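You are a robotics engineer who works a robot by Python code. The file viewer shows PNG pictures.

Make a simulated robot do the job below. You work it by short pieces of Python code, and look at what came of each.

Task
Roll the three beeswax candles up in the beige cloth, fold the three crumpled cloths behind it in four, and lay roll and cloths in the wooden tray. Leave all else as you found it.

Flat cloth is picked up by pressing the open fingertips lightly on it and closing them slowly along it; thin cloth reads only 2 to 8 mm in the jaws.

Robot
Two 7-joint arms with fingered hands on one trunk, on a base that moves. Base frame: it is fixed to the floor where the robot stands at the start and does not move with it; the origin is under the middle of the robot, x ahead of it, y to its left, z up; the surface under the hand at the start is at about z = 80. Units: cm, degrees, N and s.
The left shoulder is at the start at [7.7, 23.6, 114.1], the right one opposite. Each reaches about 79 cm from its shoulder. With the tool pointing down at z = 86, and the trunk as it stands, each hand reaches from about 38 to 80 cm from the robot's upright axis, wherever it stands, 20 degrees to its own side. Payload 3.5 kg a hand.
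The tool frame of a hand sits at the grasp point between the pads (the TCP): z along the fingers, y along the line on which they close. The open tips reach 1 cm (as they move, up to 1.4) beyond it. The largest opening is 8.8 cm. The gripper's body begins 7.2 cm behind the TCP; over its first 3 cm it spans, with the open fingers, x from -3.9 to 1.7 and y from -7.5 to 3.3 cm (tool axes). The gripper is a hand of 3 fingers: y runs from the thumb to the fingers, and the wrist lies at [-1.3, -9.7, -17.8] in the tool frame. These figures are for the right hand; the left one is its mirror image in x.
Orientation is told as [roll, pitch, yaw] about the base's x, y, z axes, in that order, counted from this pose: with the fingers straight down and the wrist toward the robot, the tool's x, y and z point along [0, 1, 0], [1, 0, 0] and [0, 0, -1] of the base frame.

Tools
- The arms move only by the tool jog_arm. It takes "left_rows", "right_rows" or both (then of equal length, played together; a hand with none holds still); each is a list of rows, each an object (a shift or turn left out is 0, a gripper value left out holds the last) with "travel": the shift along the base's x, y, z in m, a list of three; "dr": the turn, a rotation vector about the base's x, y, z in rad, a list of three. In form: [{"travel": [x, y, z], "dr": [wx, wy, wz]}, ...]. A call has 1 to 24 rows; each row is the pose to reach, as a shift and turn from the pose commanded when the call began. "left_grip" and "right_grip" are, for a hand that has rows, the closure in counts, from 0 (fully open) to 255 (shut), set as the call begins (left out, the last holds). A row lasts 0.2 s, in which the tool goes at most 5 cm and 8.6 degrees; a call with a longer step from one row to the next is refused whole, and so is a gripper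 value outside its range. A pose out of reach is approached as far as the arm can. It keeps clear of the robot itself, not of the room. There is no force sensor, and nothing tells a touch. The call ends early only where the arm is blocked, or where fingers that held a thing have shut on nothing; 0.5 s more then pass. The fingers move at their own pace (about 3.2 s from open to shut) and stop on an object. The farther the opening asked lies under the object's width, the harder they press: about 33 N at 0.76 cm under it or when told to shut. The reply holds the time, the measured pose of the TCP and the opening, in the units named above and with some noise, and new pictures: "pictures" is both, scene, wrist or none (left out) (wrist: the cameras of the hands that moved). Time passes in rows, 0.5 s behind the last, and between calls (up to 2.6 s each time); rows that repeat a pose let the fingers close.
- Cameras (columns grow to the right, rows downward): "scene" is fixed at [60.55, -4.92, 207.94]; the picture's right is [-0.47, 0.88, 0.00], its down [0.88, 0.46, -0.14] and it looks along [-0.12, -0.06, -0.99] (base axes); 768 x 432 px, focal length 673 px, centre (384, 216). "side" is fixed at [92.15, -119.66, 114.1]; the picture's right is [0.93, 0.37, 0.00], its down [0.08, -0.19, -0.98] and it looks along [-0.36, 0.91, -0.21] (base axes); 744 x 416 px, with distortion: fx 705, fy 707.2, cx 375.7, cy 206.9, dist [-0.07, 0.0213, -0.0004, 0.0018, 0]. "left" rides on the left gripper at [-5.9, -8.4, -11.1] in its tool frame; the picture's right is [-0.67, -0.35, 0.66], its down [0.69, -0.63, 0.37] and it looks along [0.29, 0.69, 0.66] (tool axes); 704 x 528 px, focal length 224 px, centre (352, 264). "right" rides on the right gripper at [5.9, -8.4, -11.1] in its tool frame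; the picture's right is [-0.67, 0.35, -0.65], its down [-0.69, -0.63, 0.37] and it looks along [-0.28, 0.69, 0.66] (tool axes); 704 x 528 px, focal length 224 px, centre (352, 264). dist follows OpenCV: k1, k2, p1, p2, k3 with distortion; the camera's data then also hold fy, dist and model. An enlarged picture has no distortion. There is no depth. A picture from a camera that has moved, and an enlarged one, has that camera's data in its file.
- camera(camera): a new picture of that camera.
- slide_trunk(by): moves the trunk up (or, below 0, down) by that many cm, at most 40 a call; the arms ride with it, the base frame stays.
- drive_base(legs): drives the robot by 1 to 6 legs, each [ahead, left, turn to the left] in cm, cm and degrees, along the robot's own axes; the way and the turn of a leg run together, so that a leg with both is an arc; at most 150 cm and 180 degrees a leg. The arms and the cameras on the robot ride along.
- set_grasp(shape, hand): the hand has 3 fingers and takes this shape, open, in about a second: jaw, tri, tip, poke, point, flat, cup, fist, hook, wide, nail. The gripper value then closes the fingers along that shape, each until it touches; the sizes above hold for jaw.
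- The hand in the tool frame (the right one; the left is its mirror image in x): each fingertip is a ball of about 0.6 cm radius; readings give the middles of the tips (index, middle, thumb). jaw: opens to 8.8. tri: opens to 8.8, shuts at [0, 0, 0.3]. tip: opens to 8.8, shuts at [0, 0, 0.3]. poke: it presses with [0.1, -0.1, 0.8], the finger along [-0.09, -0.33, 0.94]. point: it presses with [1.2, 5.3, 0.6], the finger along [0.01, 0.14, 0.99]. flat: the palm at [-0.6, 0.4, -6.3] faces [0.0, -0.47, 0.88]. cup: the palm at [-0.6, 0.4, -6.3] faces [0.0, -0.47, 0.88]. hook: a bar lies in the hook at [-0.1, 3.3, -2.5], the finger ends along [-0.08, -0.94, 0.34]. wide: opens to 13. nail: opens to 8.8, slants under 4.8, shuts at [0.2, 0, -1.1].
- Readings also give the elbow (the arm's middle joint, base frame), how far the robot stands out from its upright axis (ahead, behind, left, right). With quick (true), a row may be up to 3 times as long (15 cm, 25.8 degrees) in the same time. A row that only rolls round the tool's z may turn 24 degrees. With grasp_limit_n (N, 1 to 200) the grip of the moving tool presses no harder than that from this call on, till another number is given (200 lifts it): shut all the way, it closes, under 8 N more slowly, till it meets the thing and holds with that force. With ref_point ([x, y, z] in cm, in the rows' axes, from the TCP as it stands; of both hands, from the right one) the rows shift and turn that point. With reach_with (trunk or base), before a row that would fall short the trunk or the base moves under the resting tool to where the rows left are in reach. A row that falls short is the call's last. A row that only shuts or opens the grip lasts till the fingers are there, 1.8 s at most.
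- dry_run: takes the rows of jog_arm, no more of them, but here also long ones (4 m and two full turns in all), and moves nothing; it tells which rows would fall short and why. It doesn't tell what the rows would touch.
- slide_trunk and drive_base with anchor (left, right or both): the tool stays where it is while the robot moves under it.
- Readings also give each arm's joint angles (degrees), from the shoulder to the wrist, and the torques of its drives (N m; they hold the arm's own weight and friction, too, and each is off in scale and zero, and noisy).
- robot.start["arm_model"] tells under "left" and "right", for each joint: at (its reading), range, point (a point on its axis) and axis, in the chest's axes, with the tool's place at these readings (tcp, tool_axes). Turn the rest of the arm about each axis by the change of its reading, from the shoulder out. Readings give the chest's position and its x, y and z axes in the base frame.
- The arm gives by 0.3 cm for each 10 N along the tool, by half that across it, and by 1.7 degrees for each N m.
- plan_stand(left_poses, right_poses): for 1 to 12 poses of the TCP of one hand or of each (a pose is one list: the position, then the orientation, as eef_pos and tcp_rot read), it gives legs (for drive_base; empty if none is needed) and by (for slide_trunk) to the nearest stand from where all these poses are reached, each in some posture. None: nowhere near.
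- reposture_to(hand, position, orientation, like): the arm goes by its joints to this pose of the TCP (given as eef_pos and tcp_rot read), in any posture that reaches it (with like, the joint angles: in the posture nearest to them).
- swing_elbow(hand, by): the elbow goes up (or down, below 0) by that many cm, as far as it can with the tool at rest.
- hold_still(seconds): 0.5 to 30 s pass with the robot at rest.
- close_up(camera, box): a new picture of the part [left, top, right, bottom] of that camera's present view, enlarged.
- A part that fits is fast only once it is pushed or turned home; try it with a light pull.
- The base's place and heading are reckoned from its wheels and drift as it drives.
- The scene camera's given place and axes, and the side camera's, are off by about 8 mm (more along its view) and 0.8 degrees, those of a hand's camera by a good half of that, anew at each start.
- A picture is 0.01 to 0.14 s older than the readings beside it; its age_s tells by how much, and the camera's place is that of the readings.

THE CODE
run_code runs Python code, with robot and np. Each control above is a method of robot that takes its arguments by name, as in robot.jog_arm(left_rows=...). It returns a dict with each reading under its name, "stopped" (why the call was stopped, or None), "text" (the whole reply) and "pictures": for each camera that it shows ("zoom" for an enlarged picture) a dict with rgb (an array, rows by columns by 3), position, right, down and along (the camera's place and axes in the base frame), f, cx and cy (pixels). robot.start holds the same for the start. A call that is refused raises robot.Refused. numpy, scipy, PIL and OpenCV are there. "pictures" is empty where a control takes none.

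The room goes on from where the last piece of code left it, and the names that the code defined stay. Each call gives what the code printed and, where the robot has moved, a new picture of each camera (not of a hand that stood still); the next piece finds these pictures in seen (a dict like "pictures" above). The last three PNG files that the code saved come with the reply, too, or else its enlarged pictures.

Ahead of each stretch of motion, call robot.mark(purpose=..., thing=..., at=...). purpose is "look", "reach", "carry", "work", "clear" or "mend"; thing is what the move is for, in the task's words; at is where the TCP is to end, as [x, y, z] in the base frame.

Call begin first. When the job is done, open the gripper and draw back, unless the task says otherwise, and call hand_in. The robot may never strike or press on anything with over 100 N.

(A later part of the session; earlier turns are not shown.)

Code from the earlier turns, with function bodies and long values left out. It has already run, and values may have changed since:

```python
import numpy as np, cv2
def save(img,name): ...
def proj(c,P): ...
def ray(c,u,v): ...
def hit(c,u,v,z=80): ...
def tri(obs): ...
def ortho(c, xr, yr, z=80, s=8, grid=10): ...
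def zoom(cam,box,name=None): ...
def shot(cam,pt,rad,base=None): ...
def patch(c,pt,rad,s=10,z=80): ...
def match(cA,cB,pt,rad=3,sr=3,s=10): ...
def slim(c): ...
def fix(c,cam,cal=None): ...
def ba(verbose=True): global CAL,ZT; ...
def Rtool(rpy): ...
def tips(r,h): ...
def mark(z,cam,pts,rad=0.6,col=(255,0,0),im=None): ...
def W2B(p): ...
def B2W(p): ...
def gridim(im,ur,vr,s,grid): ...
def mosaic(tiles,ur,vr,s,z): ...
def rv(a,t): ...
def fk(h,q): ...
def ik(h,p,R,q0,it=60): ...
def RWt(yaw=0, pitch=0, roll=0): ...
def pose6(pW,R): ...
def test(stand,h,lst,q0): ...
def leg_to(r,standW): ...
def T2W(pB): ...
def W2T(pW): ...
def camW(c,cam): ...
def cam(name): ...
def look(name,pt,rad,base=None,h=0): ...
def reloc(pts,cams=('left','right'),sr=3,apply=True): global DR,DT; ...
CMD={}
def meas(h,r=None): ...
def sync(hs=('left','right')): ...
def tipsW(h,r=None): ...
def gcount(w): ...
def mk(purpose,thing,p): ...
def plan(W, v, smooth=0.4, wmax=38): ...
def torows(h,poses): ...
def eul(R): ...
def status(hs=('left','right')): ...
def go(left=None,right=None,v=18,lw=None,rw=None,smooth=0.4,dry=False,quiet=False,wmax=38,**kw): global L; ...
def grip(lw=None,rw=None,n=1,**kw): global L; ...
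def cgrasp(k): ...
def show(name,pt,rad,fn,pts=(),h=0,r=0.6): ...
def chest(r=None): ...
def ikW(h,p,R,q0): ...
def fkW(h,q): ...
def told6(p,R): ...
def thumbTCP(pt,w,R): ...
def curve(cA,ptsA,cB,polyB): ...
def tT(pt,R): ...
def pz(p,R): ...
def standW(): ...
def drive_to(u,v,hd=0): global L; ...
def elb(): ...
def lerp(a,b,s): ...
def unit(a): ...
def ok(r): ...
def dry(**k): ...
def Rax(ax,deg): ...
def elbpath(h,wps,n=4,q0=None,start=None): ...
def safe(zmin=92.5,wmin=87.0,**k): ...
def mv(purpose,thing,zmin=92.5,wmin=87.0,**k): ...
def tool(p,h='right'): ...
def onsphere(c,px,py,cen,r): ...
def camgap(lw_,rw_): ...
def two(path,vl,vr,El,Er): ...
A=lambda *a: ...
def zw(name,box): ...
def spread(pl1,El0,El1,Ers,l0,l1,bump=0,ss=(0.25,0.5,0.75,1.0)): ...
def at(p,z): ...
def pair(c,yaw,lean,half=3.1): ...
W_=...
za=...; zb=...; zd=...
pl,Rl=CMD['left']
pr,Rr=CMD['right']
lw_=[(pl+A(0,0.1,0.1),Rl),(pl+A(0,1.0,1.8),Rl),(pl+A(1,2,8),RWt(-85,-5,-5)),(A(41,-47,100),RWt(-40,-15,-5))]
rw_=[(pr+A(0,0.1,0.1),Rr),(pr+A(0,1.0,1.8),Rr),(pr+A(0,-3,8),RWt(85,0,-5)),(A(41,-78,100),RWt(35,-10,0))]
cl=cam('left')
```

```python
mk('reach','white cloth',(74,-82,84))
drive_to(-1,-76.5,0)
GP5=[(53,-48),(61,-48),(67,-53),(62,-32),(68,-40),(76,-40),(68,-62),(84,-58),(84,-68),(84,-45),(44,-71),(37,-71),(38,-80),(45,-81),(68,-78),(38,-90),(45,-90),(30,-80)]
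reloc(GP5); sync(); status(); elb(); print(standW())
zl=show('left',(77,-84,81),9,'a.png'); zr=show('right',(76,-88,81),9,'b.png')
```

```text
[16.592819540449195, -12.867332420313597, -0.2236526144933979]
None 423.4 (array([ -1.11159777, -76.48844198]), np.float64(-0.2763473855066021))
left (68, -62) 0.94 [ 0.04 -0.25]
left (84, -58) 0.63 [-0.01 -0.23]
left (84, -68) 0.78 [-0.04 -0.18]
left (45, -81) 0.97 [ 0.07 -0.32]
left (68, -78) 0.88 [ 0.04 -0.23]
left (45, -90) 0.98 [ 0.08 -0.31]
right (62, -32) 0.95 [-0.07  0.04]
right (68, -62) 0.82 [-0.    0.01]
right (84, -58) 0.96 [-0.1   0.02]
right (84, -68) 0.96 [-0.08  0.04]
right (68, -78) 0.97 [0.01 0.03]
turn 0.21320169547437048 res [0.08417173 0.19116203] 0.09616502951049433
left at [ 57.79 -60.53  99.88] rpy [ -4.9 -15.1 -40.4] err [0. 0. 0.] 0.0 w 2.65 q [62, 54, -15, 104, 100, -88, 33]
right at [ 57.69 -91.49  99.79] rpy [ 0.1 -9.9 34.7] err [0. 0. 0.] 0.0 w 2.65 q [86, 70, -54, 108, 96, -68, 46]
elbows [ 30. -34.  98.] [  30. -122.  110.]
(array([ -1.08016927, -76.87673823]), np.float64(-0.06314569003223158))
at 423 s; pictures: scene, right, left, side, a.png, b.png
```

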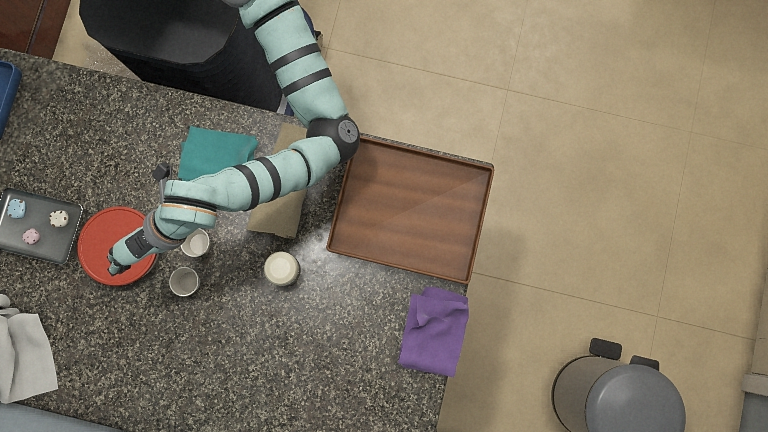

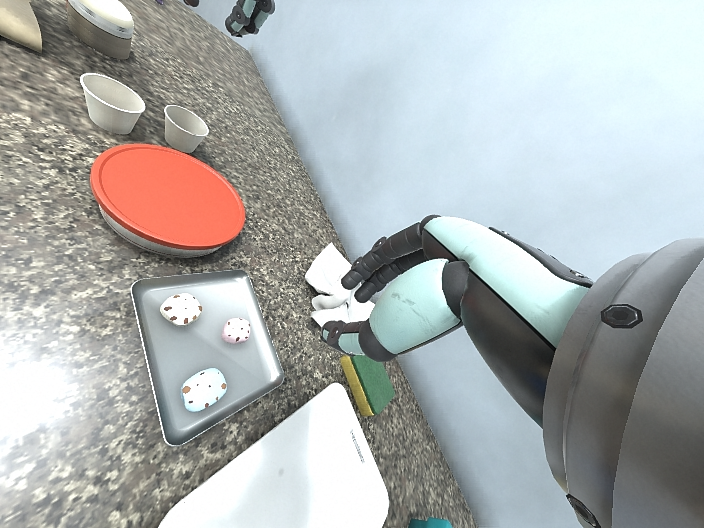

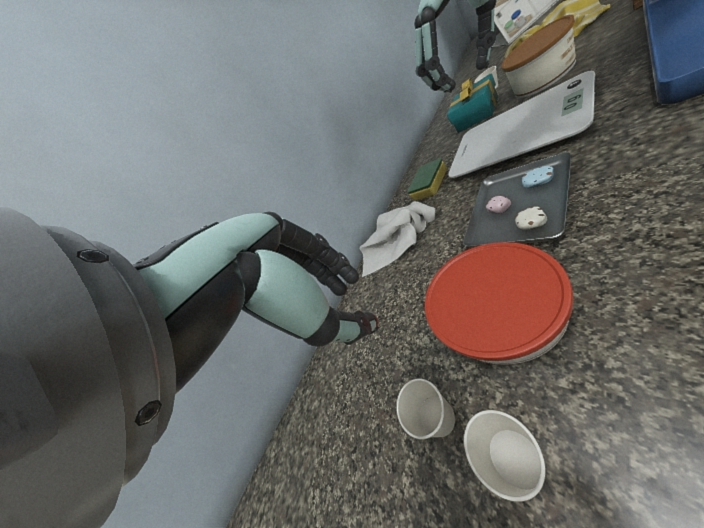

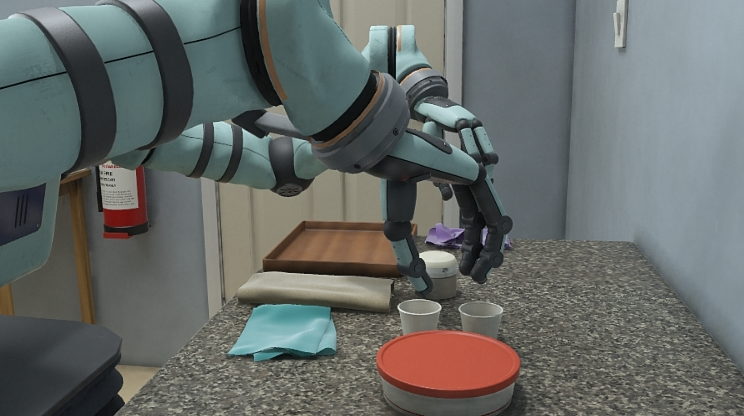

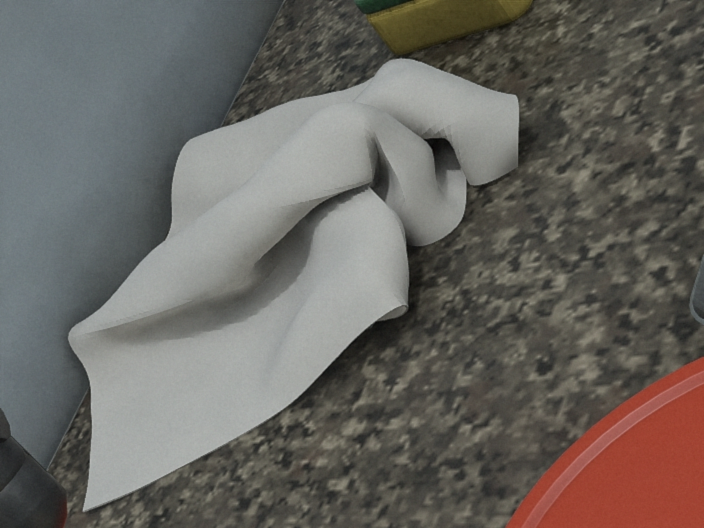

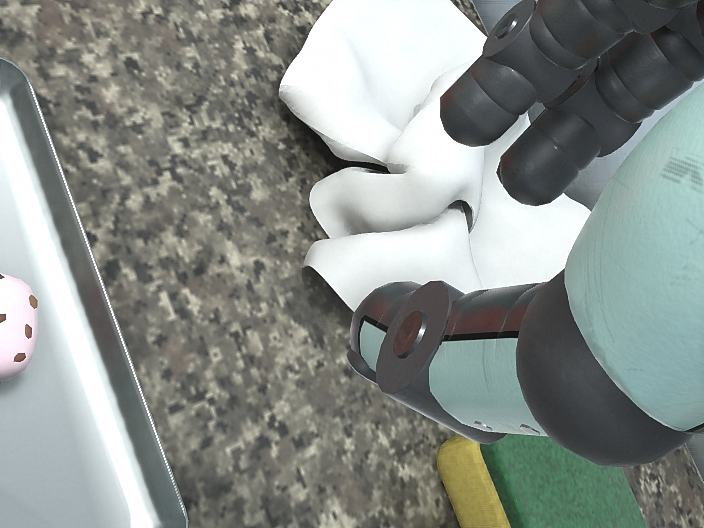

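```python
P3,e=tri([(zl,518,170),(zr,303,267)]); print(P3.round(1),e)
zl=show('left',P3+A(1,0,1),3.2,'a.png'); zr=show('right',P3+A(1,0,1),3.2,'b.png'); zs_=show('scene',P3+A(1,3,1),4,'c.png')
```

```text
[ 71.9 -89.2  79.8] [0.05, 0.05]
at 423 s; pictures: a.png, b.png, c.png
```

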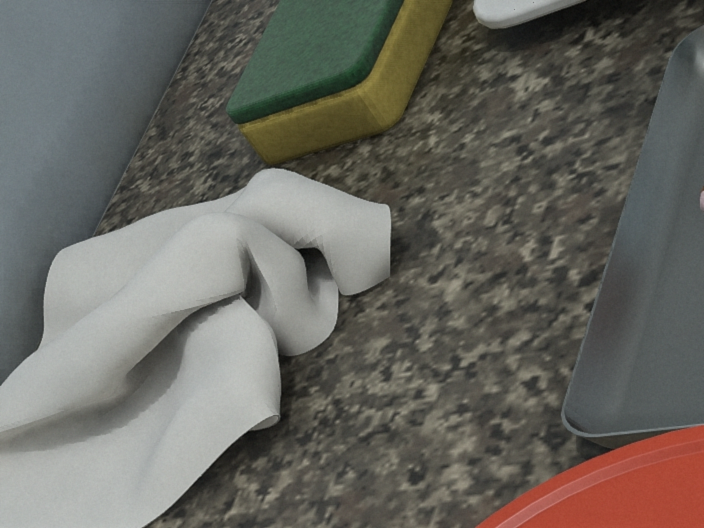

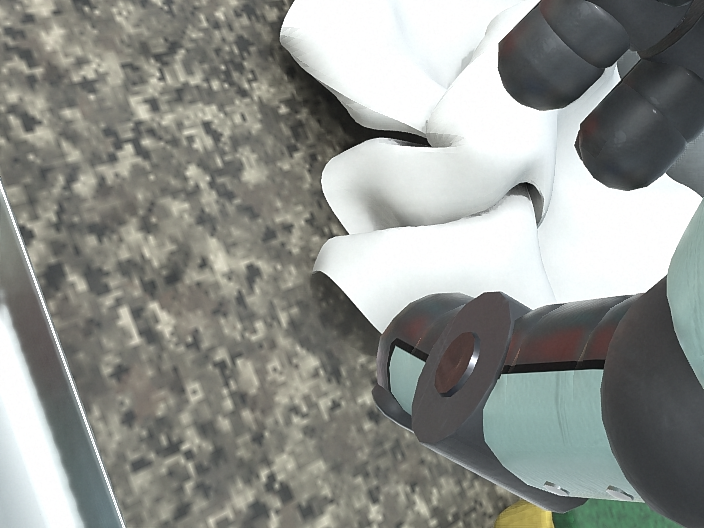

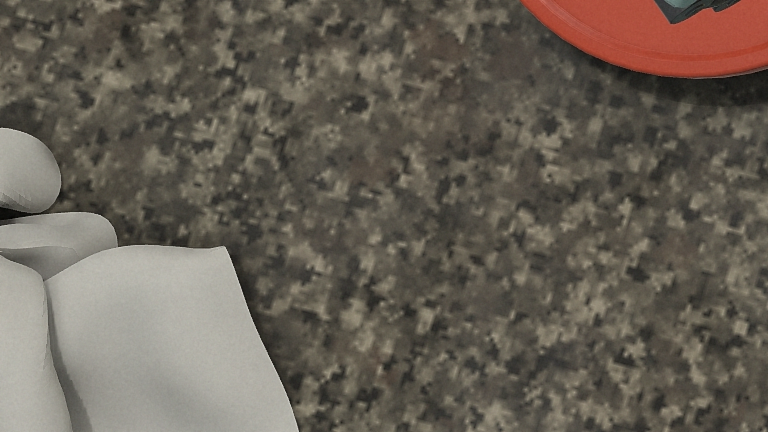

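```python
Pf,e=tri([(zl,279,417),(zs_,228,247),(zr,281,38)]); print(Pf.round(1),e)
curve(zl,[(240,440),(200,480),(160,520)],zs_,[(228,247),(245,295),(270,355),(297,430)])
curve(zl,[(279,380),(270,340),(245,300)],zs_,[(228,247),(190,248),(140,245),(90,256),(50,283)])
RR=RWt(12,-8,0); Tg=A(74.5,-83.6,81.2)
safe(right=[(A(71,-85,91),RR),(Tg+A(0,0,3),RR),(Tg,RR)],v=10)
```

```text
[ 73.1 -82.4  80.8] [0.05, 0.16, 0.15]
(240, 440) [ 74.06 -81.28  81.19] [0.0, 0.0]
(200, 480) [ 75.77 -80.25  80.55] [0.0, 0.0]
(160, 520) [ 77.67 -79.24  79.78] [0.0, 0.0]
(279, 380) [ 73.29 -83.6   81.35] [0.0, 0.0]
(270, 340) [ 73.59 -84.74  82.16] [0.0, 0.0]
(245, 300) [ 75.01 -86.41  82.65] [0.04, 0.04]
right lowest elbow [  39. -102.  101.] wrist [ 63. -87.  97.] ikerr 0.0 q [87, 26, -66, 47, 66, -52, 51]
dry OK
at 423 s; pictures: scene, side
```

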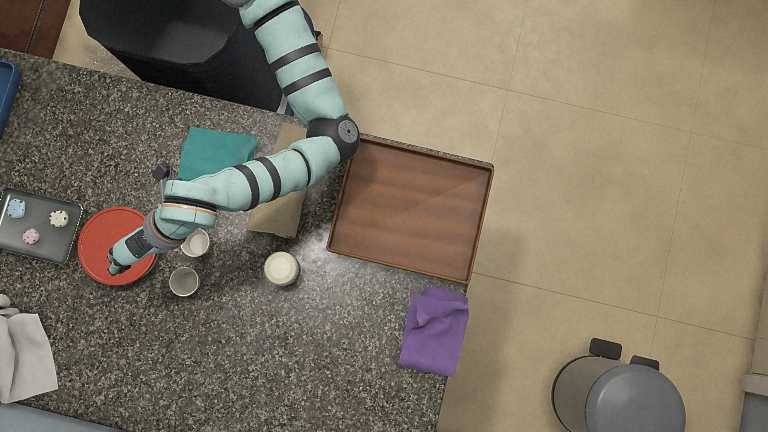

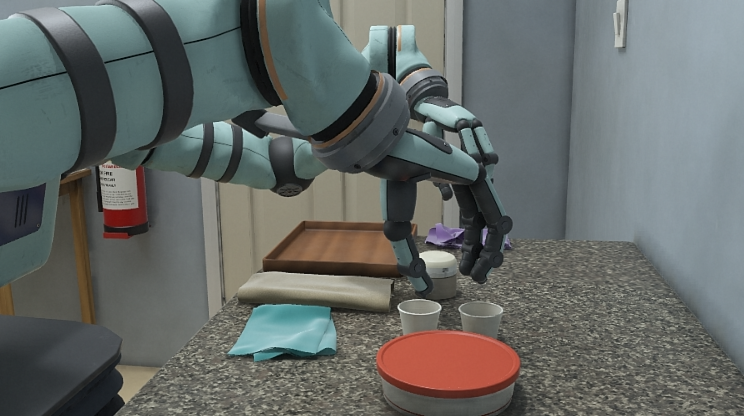

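```python
RR=RWt(12,-2,0); Tg=A(74.5,-83.3,81.0)
lw_=[(A(57,-57,101),RWt(-35,-12,-15)),(A(56,-56,101.5),RWt(-32,-10,-20)),(A(56,-55.5,102),RWt(-30,-10,-22))]
rw_=[(A(71,-85,90),RWt(16,-4,0)),(Tg+A(0,0,3),RR),(Tg,RR)]
if mv('reach','white cloth, near fold',right=rw_,v=[18,10,4],rw=4.3):
    mk('reach','white cloth, near fold',Tg)
    go(right=[(Tg,RR)],v=[('t',2.0)],rw=0,grasp_limit_n=14)
    zr=show('right',Tg,4,'a.png'); zl=show('left',Tg+A(2,0,0),6,'b.png')
```

```text
right lowest elbow [ 39. -99. 102.] wrist [ 65. -87.  98.] ikerr 0.0 q [91, 20, -65, 34, 76, -56, 41]
dry OK
t 426.7 15 rows
right at [ 74.65 -83.11  81.07] rpy [ 0.2 -2.1 12.2] err [0.15 0.19 0.07] 0.3 w 4.15 q [90, 21, -64, 36, 75, -56, 42]
elbows [ 30. -34.  98.] [ 39. -99. 102.]
t 431.4 12 rows
right at [ 74.65 -83.06  81.24] rpy [ 0.2 -2.2 12.2] err [0.15 0.24 0.24] 0.4 w 0.0 q [90, 21, -64, 35, 75, -56, 42]
at 431 s; pictures: scene, right, side, a.png, b.png
```

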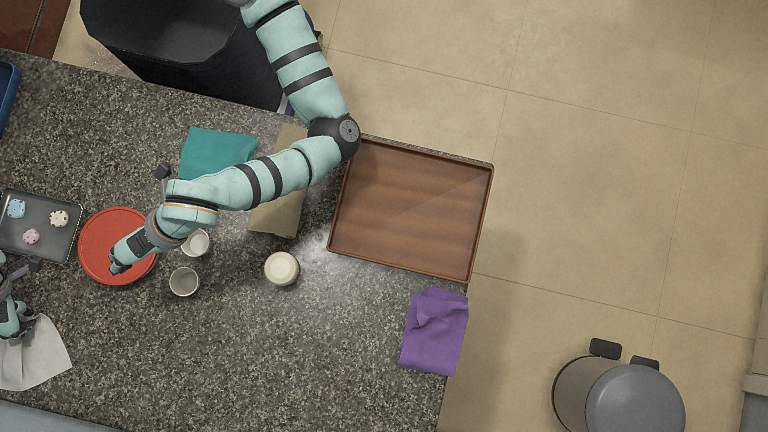

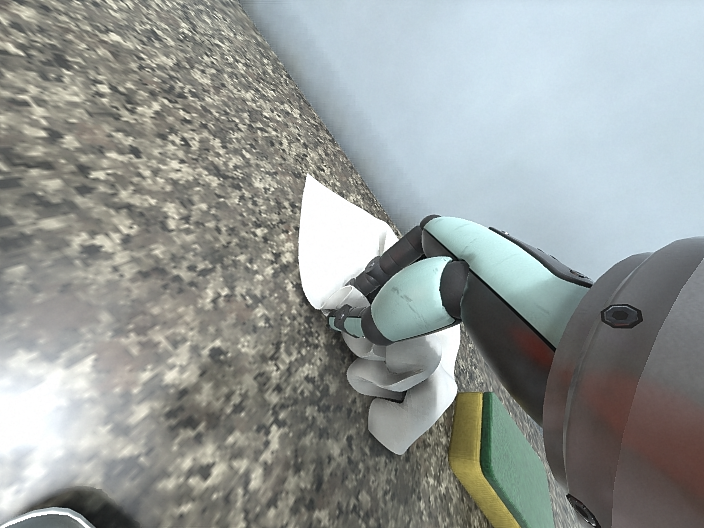

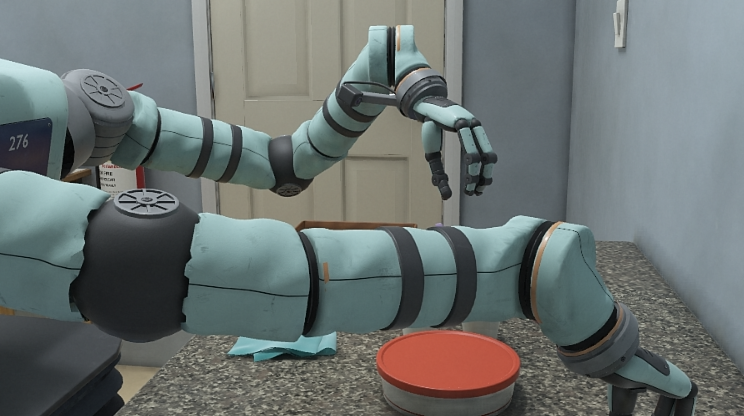

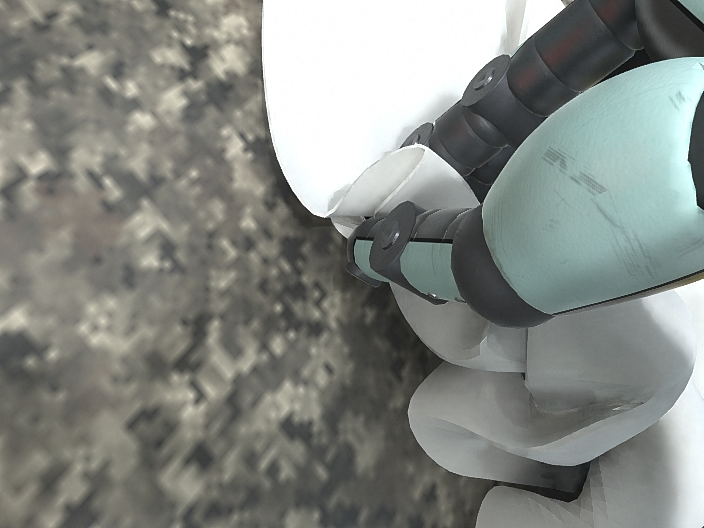

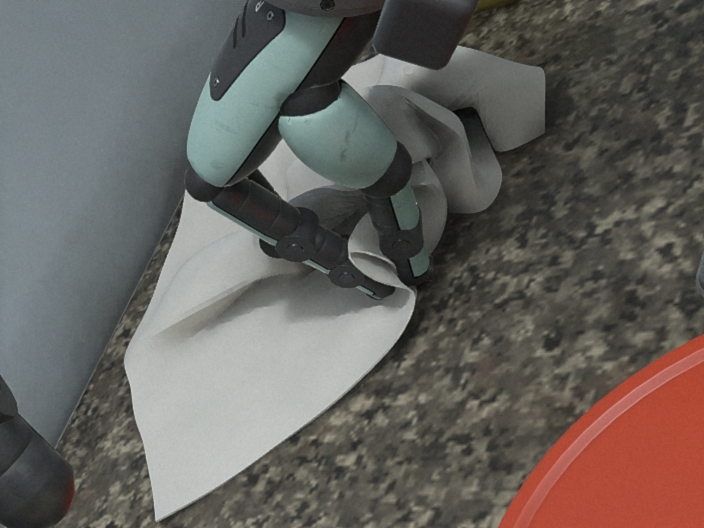

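```python
rw_=[(A(74.5,-82,87),RWt(12,-5,0)),(A(74.5,-80,100),RWt(12,-15,0)),(A(73,-79,119),RWt(12,-32,0))]
if mv('work','white cloth: lift it till it hangs',right=rw_,v=[7,12,13]):
    zl=show('left',(73,-79,102),13,'a.png'); zd=show('side',(73,-79,102),15,'b.png'); zs_=show('scene',(73,-79,95),10,'c.png')
```

```text
right lowest elbow [ 39. -99. 103.] wrist [ 64. -86. 100.] ikerr 0.0 q [114, 36, -57, 62, 68, -71, 64]
dry OK
t 436.5 20 rows
right at [ 73.04 -79.03 118.97] rpy [  0.2 -31.9  11.8] err [ 0.04 -0.03 -0.03] 0.2 w 0.0 q [115, 37, -59, 63, 69, -71, 65]
elbows [ 30. -34.  98.] [  38. -104.  118.]
at 437 s; pictures: scene, right, side, a.png, b.png, c.png
```

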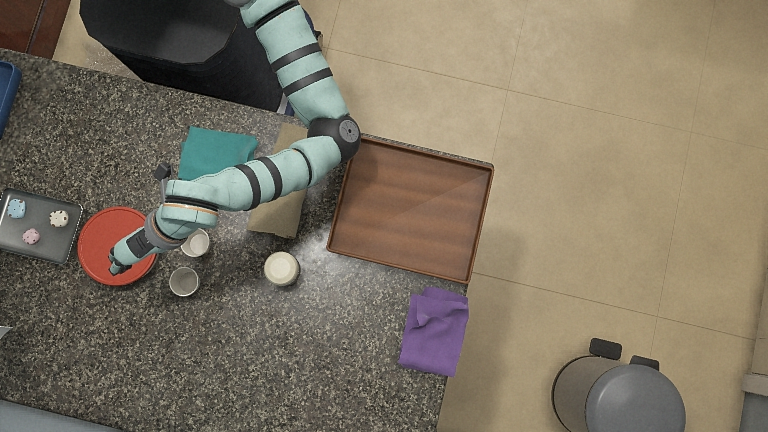

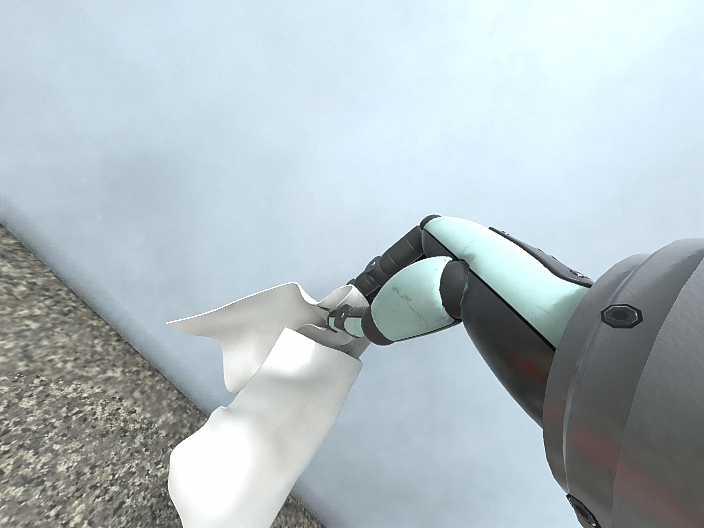

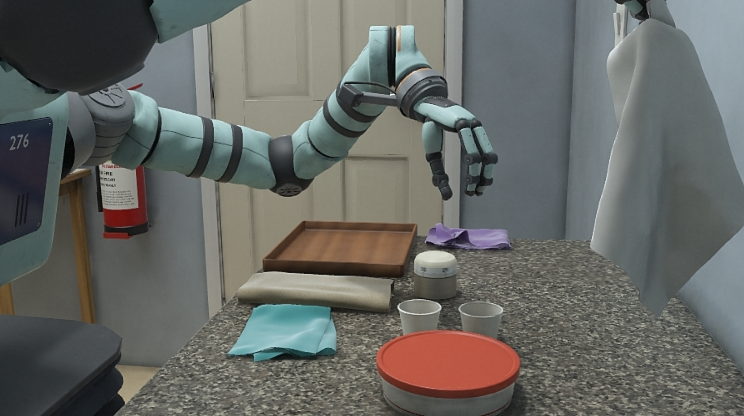

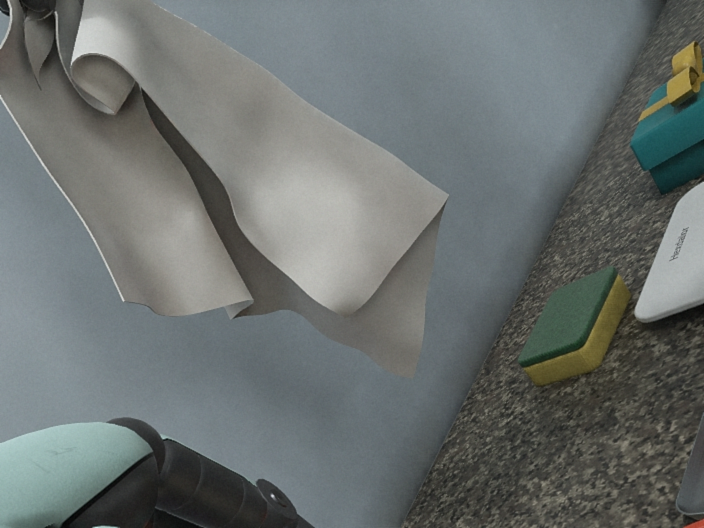

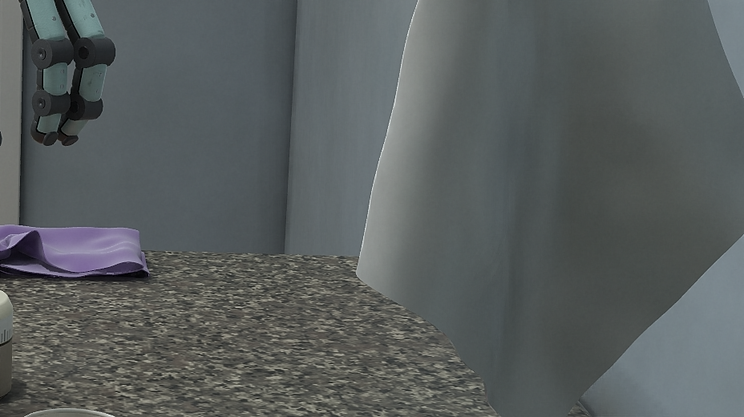

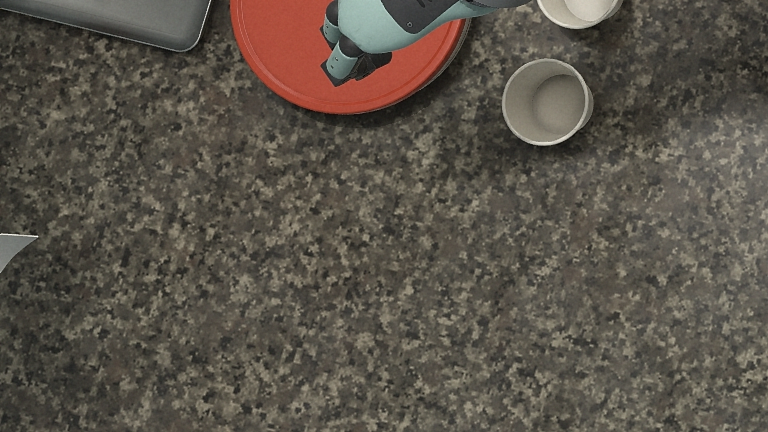

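```python
W1,e=tri([(zl,123,301),(zs_,38,236)]); print(W1.round(1),e)
zl=show('left',W1+A(0,-2,1),5,'a.png'); zr=show('right',W1+A(0,-2,1),5,'b.png'); zs_=show('scene',W1,4,'c.png')
```

```text
[ 72.3 -71.5 108.7] [0.15, 0.15]
at 439 s; pictures: a.png, b.png, c.png
```

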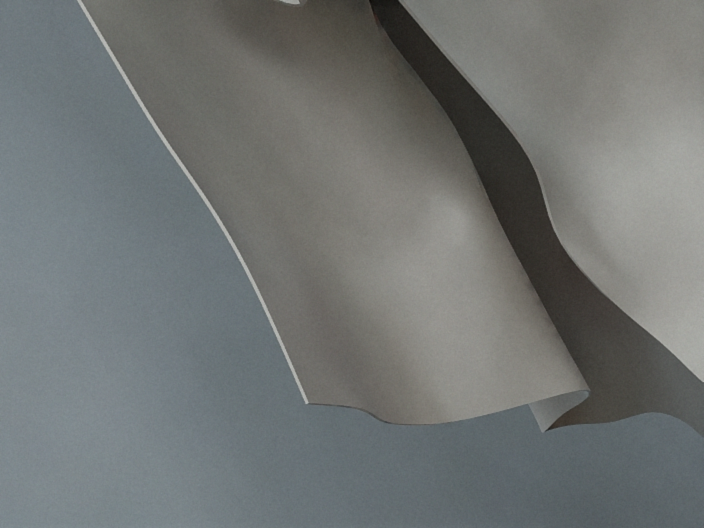

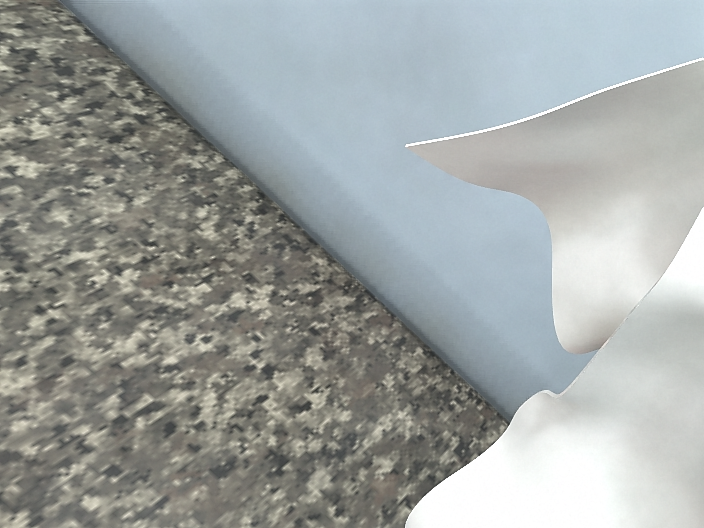

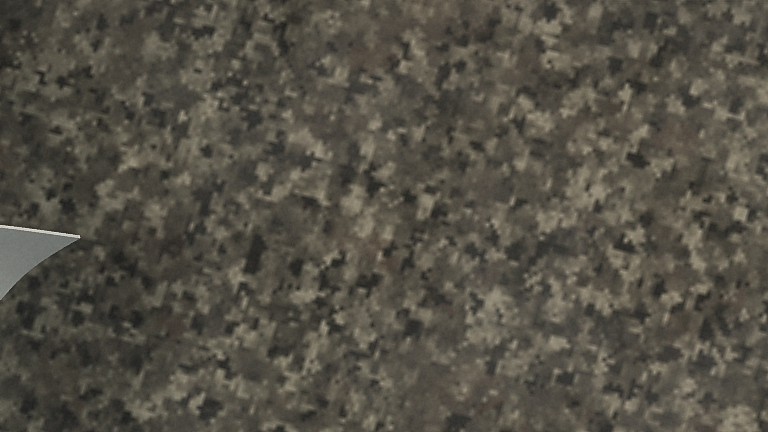

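```python
W1,e=tri([(zl,306,404),(zr,406,146),(zs_,80,237)]); print(W1.round(2),e)
print('edge a'); curve(zl,[(285,350),(255,285),(215,215),(160,135),(100,35)],zr,[(406,146),(450,138),(500,127),(560,106),(620,85),(704,59)])
print('edge b'); curve(zl,[(345,406),(385,422),(430,424),(480,416),(530,404),(580,391)],zr,[(406,146),(435,165),(470,183),(510,192),(535,203),(549,225),(553,280),(556,325),(568,349),(590,353)])
```

```text
[ 72.87 -71.42 108.69] [0.11, 0.1, 0.03]
edge a
(285, 350) [ 73.53 -72.29 109.67] [0.0, 0.0]
(255, 285) [ 73.34 -72.83 110.82] [0.0, 0.0]
(215, 215) [ 73.28 -73.35 112.12] [0.0, 0.0]
(160, 135) [ 73.66 -74.06 113.73] [0.0, 0.0]
(100, 35) [ 73.92 -74.93 115.58] [0.0, 0.0]
edge b
(345, 406) [ 73.49 -72.24 108.17] [0.0, 0.0]
(385, 422) [ 75.11 -73.55 107.31] [0.0, 0.0]
(430, 424) [ 76.38 -75.1  106.47] [0.0, 0.0]
(480, 416) [ 76.24 -76.2  105.69] [0.01, 0.01]
(530, 404) [ 75.89 -77.25 104.99] [0.01, 0.01]
(580, 391) [ 75.72 -78.54 104.24] [0.0, 0.0]
at 439 s; pictures: none, as the robot has not moved
```

```python
Rg=RWt(18,0,-68); Tf=A(73.9,-73.3,109.5); dd=unit((0.45,-0.85,-0.2))
lw_=[(A(66,-62,107),RWt(-5,-8,-38)),(Tf-5*dd,Rg),(Tf,Rg)]
print(camgap(lw_,[CMD['right']]*3))
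if mv('reach','white cloth, first corner',left=lw_,v=[14,10,5],lw=3.2,zmin=92):
    zl=show('left',Tf,4,'a.png',pts=[Tf]); zr=show('right',Tf,5,'b.png',pts=[Tf])
```

```text
[(18.2, 25.6, 22.6), (12.8, 18.5, 19.5), (10.1, 13.9, 17.8)]
left lowest elbow [ 32. -35.  99.] wrist [ 59. -60. 115.] ikerr 0.0 q [81, 29, -21, 71, 64, -60, 96]
dry OK
t 442.6 18 rows
left at [ 73.96 -73.26 109.4 ] rpy [-68.    0.   17.9] err [ 0.06  0.04 -0.1 ] 0.1 w 3.15 q [81, 30, -21, 72, 64, -60, 96]
elbows [ 38. -47. 101.] [  38. -104.  118.]
at 443 s; pictures: scene, left, side, a.png, b.png
```

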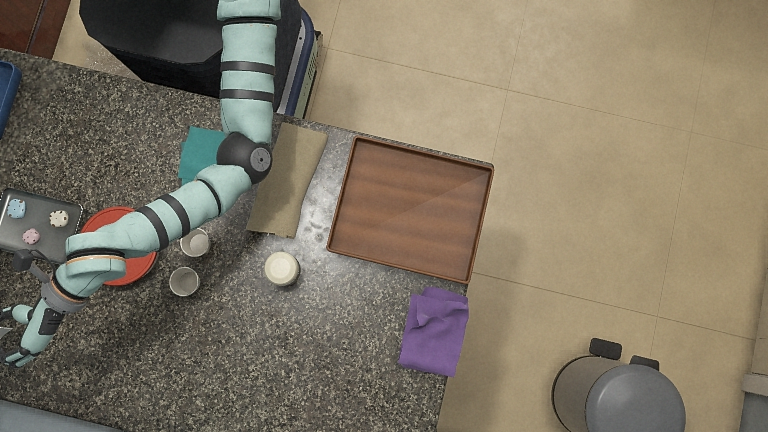

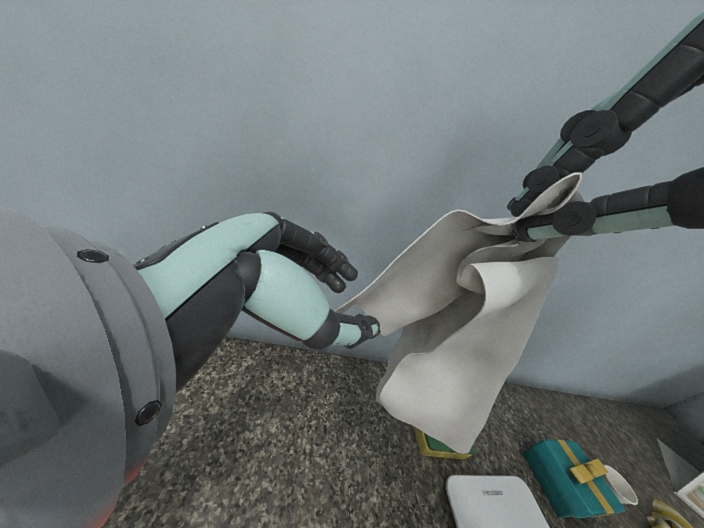

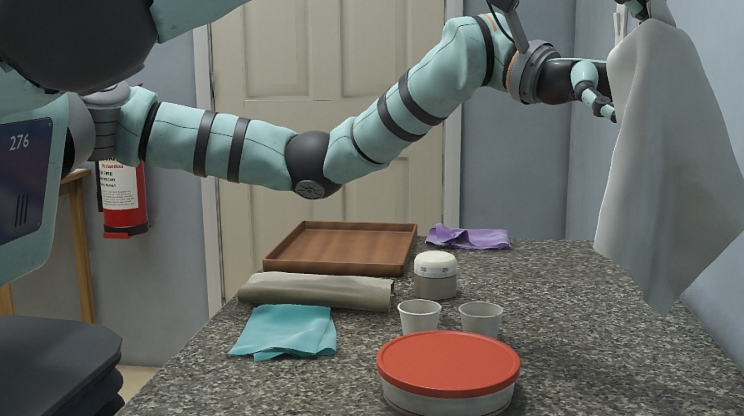

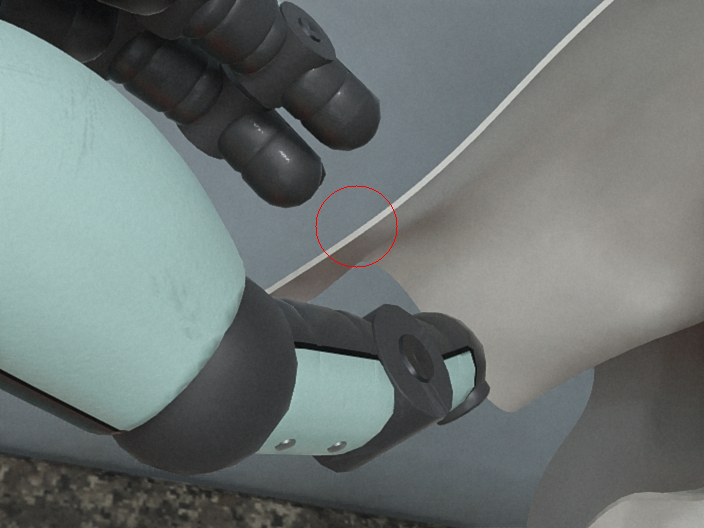

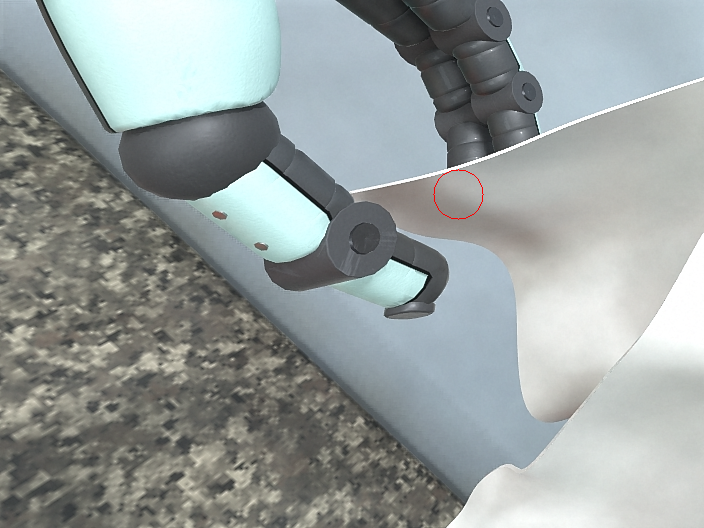

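```python
def curve2(cA,ptsA,cB,polyB):
    out=[]; poly=np.array(polyB,float); dense=np.concatenate([np.linspace(poly[i],poly[i+1],25) for i in range(len(poly)-1)])
    for a in ptsA:
        best=min((tri([(cA,*a),(cB,*b)]) for b in dense),key=lambda t:t[1][0]+t[1][1]); out.append(best[0]); print(a,best[0].round(2),'tool',tool(best[0],'left'),best[1])
    return out
curve2(zr,[(356,191),(420,180),(490,156),(560,127)],zl,[(230,315),(270,292),(330,255),(400,203),(470,143),(560,50),(612,0)])
curve2(zr,[(405,232),(440,238),(480,244),(508,268)],zl,[(240,325),(305,303),(330,285),(352,267),(372,265),(400,288),(420,315),(490,400)]);
```

```text
(356, 191) [ 72.55 -71.98 109.03] tool [ 0.96 -0.94 -1.4 ] [0.0, 0.0]
(420, 180) [ 72.64 -72.76 110.31] tool [-0.51 -1.1  -1.16] [0.01, 0.01]
(490, 156) [ 72.66 -73.45 111.96] tool [-2.29 -1.3  -1.17] [0.01, 0.01]
(560, 127) [ 72.86 -74.   113.5 ] tool [-3.94 -1.28 -1.2 ] [0.01, 0.01]
(405, 232) [ 73.9  -73.04 107.67] tool [1.69 0.01 0.44] [0.0, 0.0]
(440, 238) [ 74.52 -73.62 107.59] tool [1.49 0.42 1.15] [0.0, 0.0]
(480, 244) [ 75.28 -74.32 107.51] tool [1.22 0.94 2.02] [0.0, 0.0]
(508, 268) [ 77.45 -75.15 105.38] tool [2.66 2.75 4.17] [0.0, 0.0]
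at 443 s; pictures: none, as the robot has not moved
```

```python
T2=Tf+Rg@A(-0.1,-0.1,0.15)
mk('reach','white cloth, first corner',T2)
go(left=[(T2,Rg)],v=[('t',1.2)],lw=0,grasp_limit_n=16)
zl=show('left',T2,4,'a.png'); zr=show('right',T2,5,'b.png'); print(np.linalg.norm(T2-CMD['right'][0]))
```

```text
t 446.0 8 rows
left at [ 73.9  -73.42 109.47] rpy [-68.   -0.1  17.9] err [ 0.04  0.07 -0.07] 0.1 w 0.0 q [81, 30, -21, 72, 64, -61, 97]
10.979944011680505
at 446 s; pictures: scene, left, side, a.png, b.png
```

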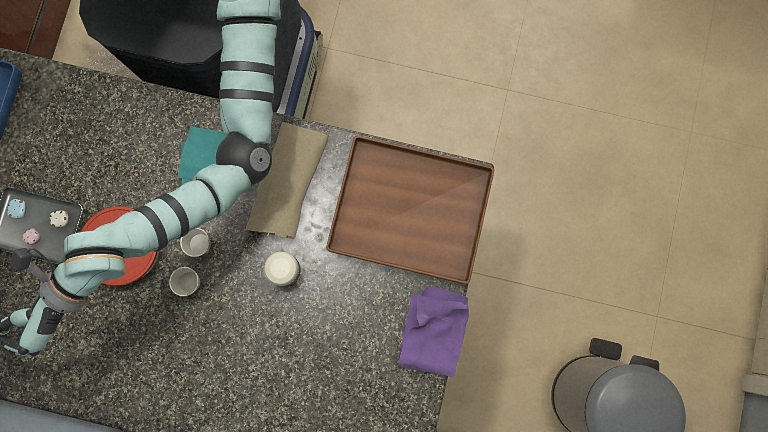

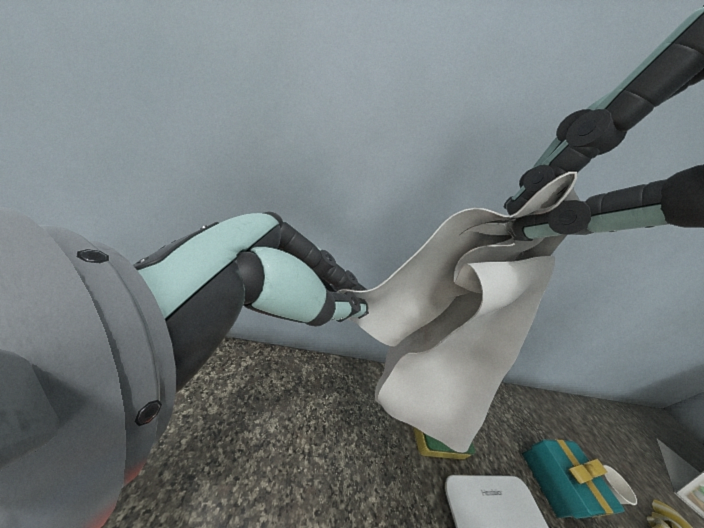

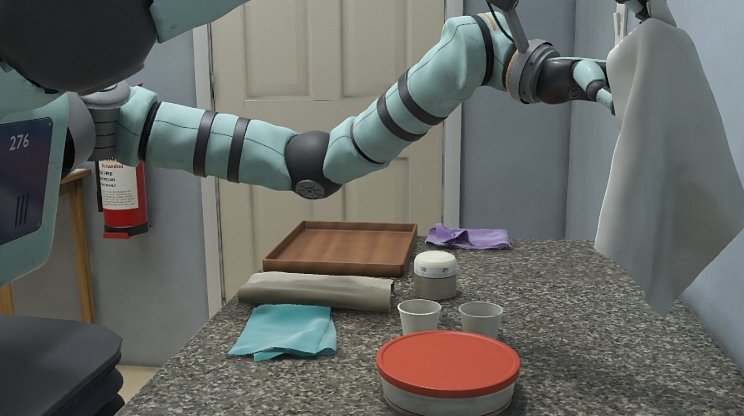

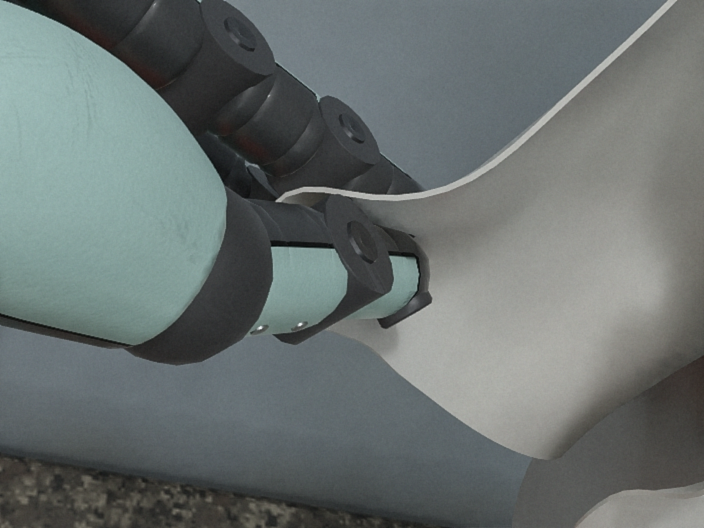

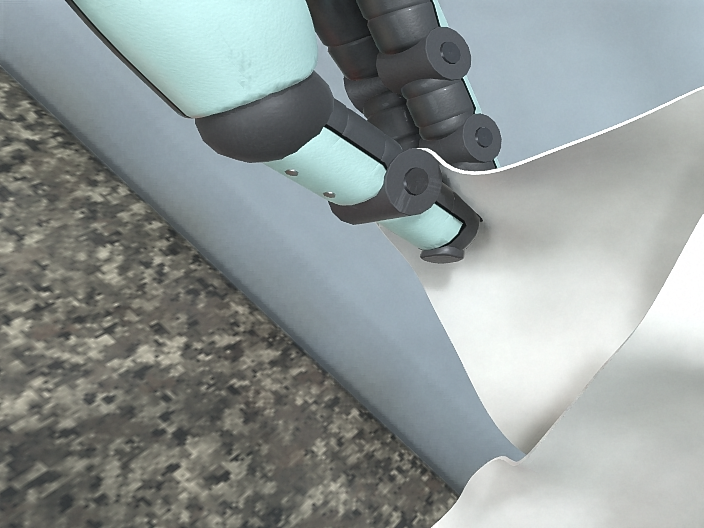

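```python
pl,Rl=CMD['left']; pr,Rr=CMD['right']
lw_=[(pl+A(0,0.5,1),Rl),(A(72,-71,116),RWt(8,-15,-48)),(A(67,-70,121),RWt(-4,-30,-15)),(A(61,-70,123),RWt(-12,-40,12))]
rw_=[(pr+A(0,-0.3,0),Rr),(A(70,-88,119),RWt(18,-28,12)),(A(63,-93,113),RWt(24,-22,20)),(A(57,-91,108),RWt(28,-15,30))]
print(camgap(lw_,rw_))
if mv('work','white cloth: hang it from the corner',left=lw_,right=rw_,v=[('t',0.7),12,12,12],rw=3.2,zmin=92):
    zl=show('right',(61,-71,105),13,'a.png'); zd=show('side',(61,-71,104),16,'b.png'); zs_=show('scene',(61,-71,100),10,'c.png')
```

```text
[(10.1, 14.3, 17.6), (20.8, 22.7, 25.9), (25.4, 26.9, 31.1), (22.6, 24.7, 29.6)]
left lowest elbow [ 38. -47. 101.] wrist [ 59. -60. 115.] ikerr 0.0 q [105, 44, -41, 100, 67, -112, 85]
right lowest elbow [  29. -123.  109.] wrist [  50. -106.  120.] ikerr 0.0 q [81, 71, -39, 98, 121, -62, 39]
dry OK
t 451.5 18 rows
left at [ 61.11 -70.09 122.96] rpy [ 12.2 -40.1 -12.1] err [ 0.11 -0.09 -0.04] 0.2 w 0.0 q [105, 44, -40, 101, 67, -113, 84]
right at [ 57.04 -91.03 107.99] rpy [ 29.9 -15.1  28.1] err [ 0.04 -0.03 -0.01] 0.2 w 3.25 q [82, 72, -40, 99, 122, -62, 40]
elbows [ 38. -45. 114.] [  29. -123.  109.]
at 452 s; pictures: scene, right, left, side, a.png, b.png, c.png
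```

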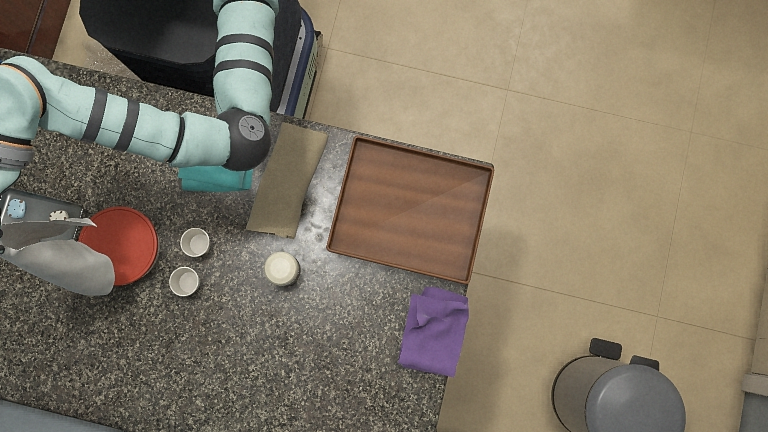

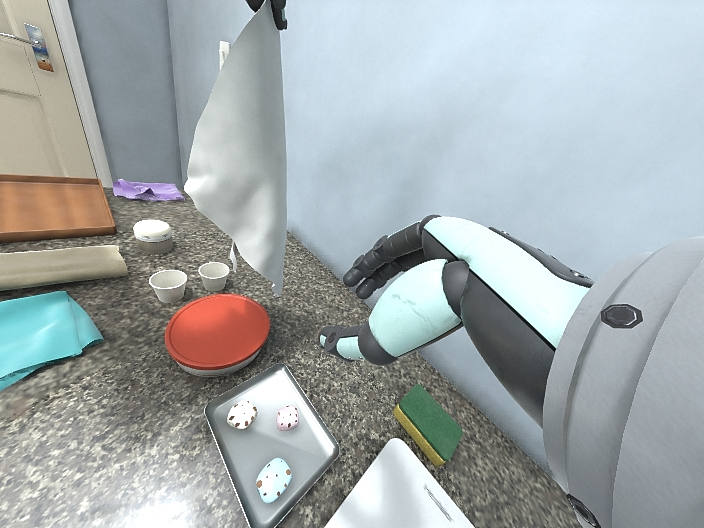

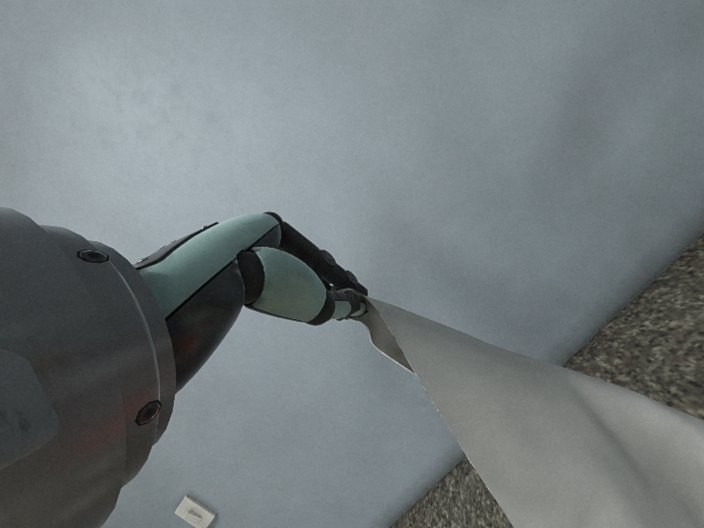

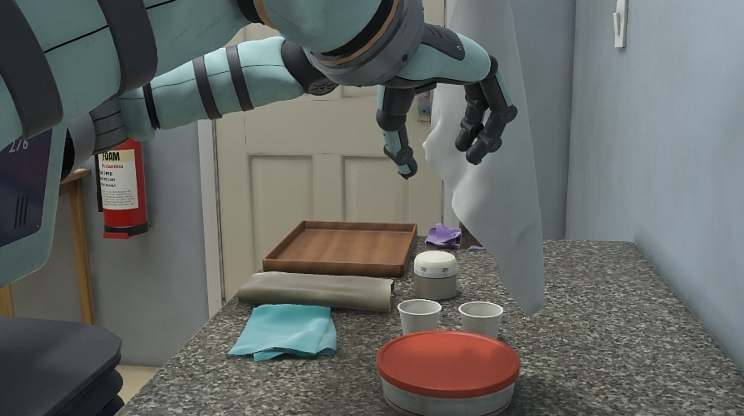

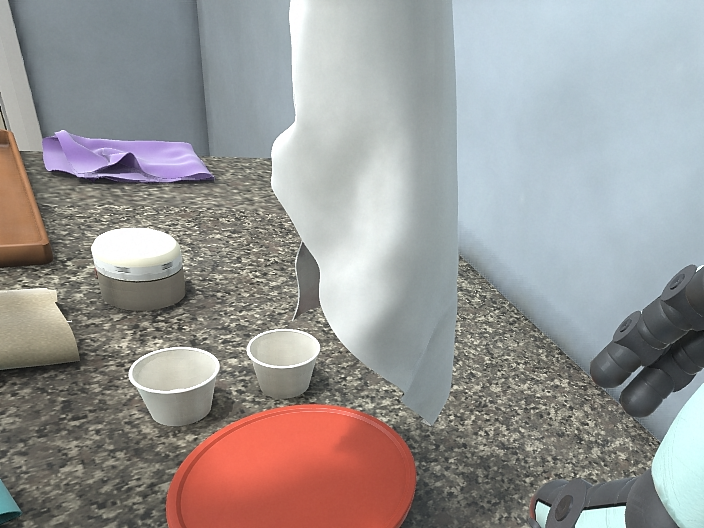

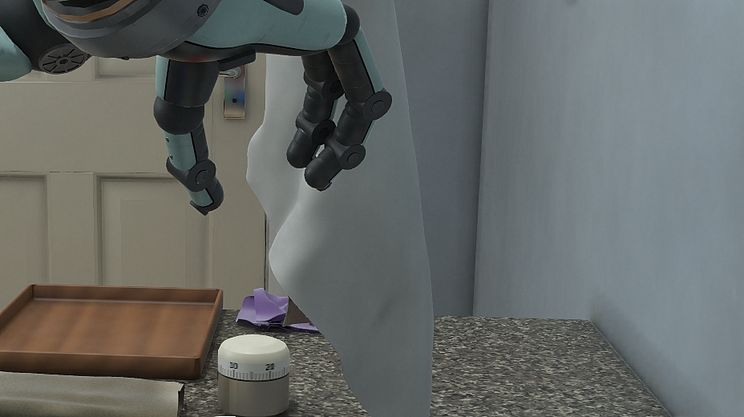

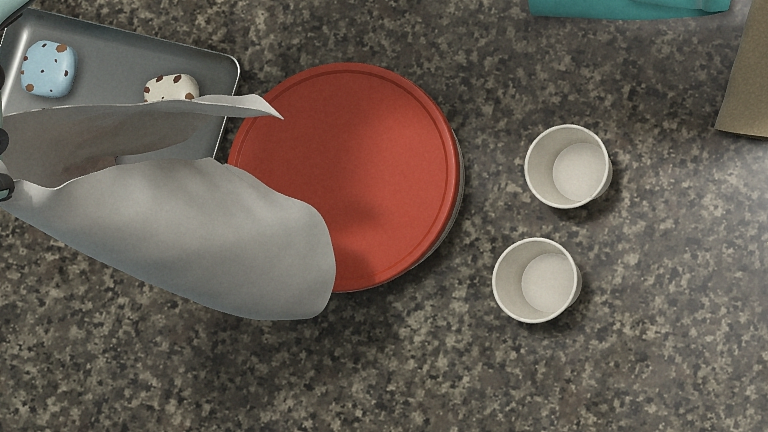

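```python
import inspect, linecache
status()
```

```text
left at [ 61.11 -70.09 122.96] rpy [ 12.2 -40.1 -12.1] err [ 0.11 -0.09 -0.04] 0.2 w 0.0 q [105, 44, -40, 101, 67, -113, 84]
right at [ 57.04 -91.03 107.99] rpy [ 29.9 -15.1  28.1] err [ 0.04 -0.03 -0.01] 0.2 w 3.25 q [82, 72, -40, 99, 122, -62, 40]
at 452 s; pictures: none, as the robot has not moved
```

```python
cR=cam('right'); save(cR['rgb'],'a.png')
zR=show('right',A(56,-69,104),11,'b.png')
zS=show('side',A(58,-69,106),22,'c.png')
```

```text
at 456 s; pictures: a.png, b.png, c.png
```

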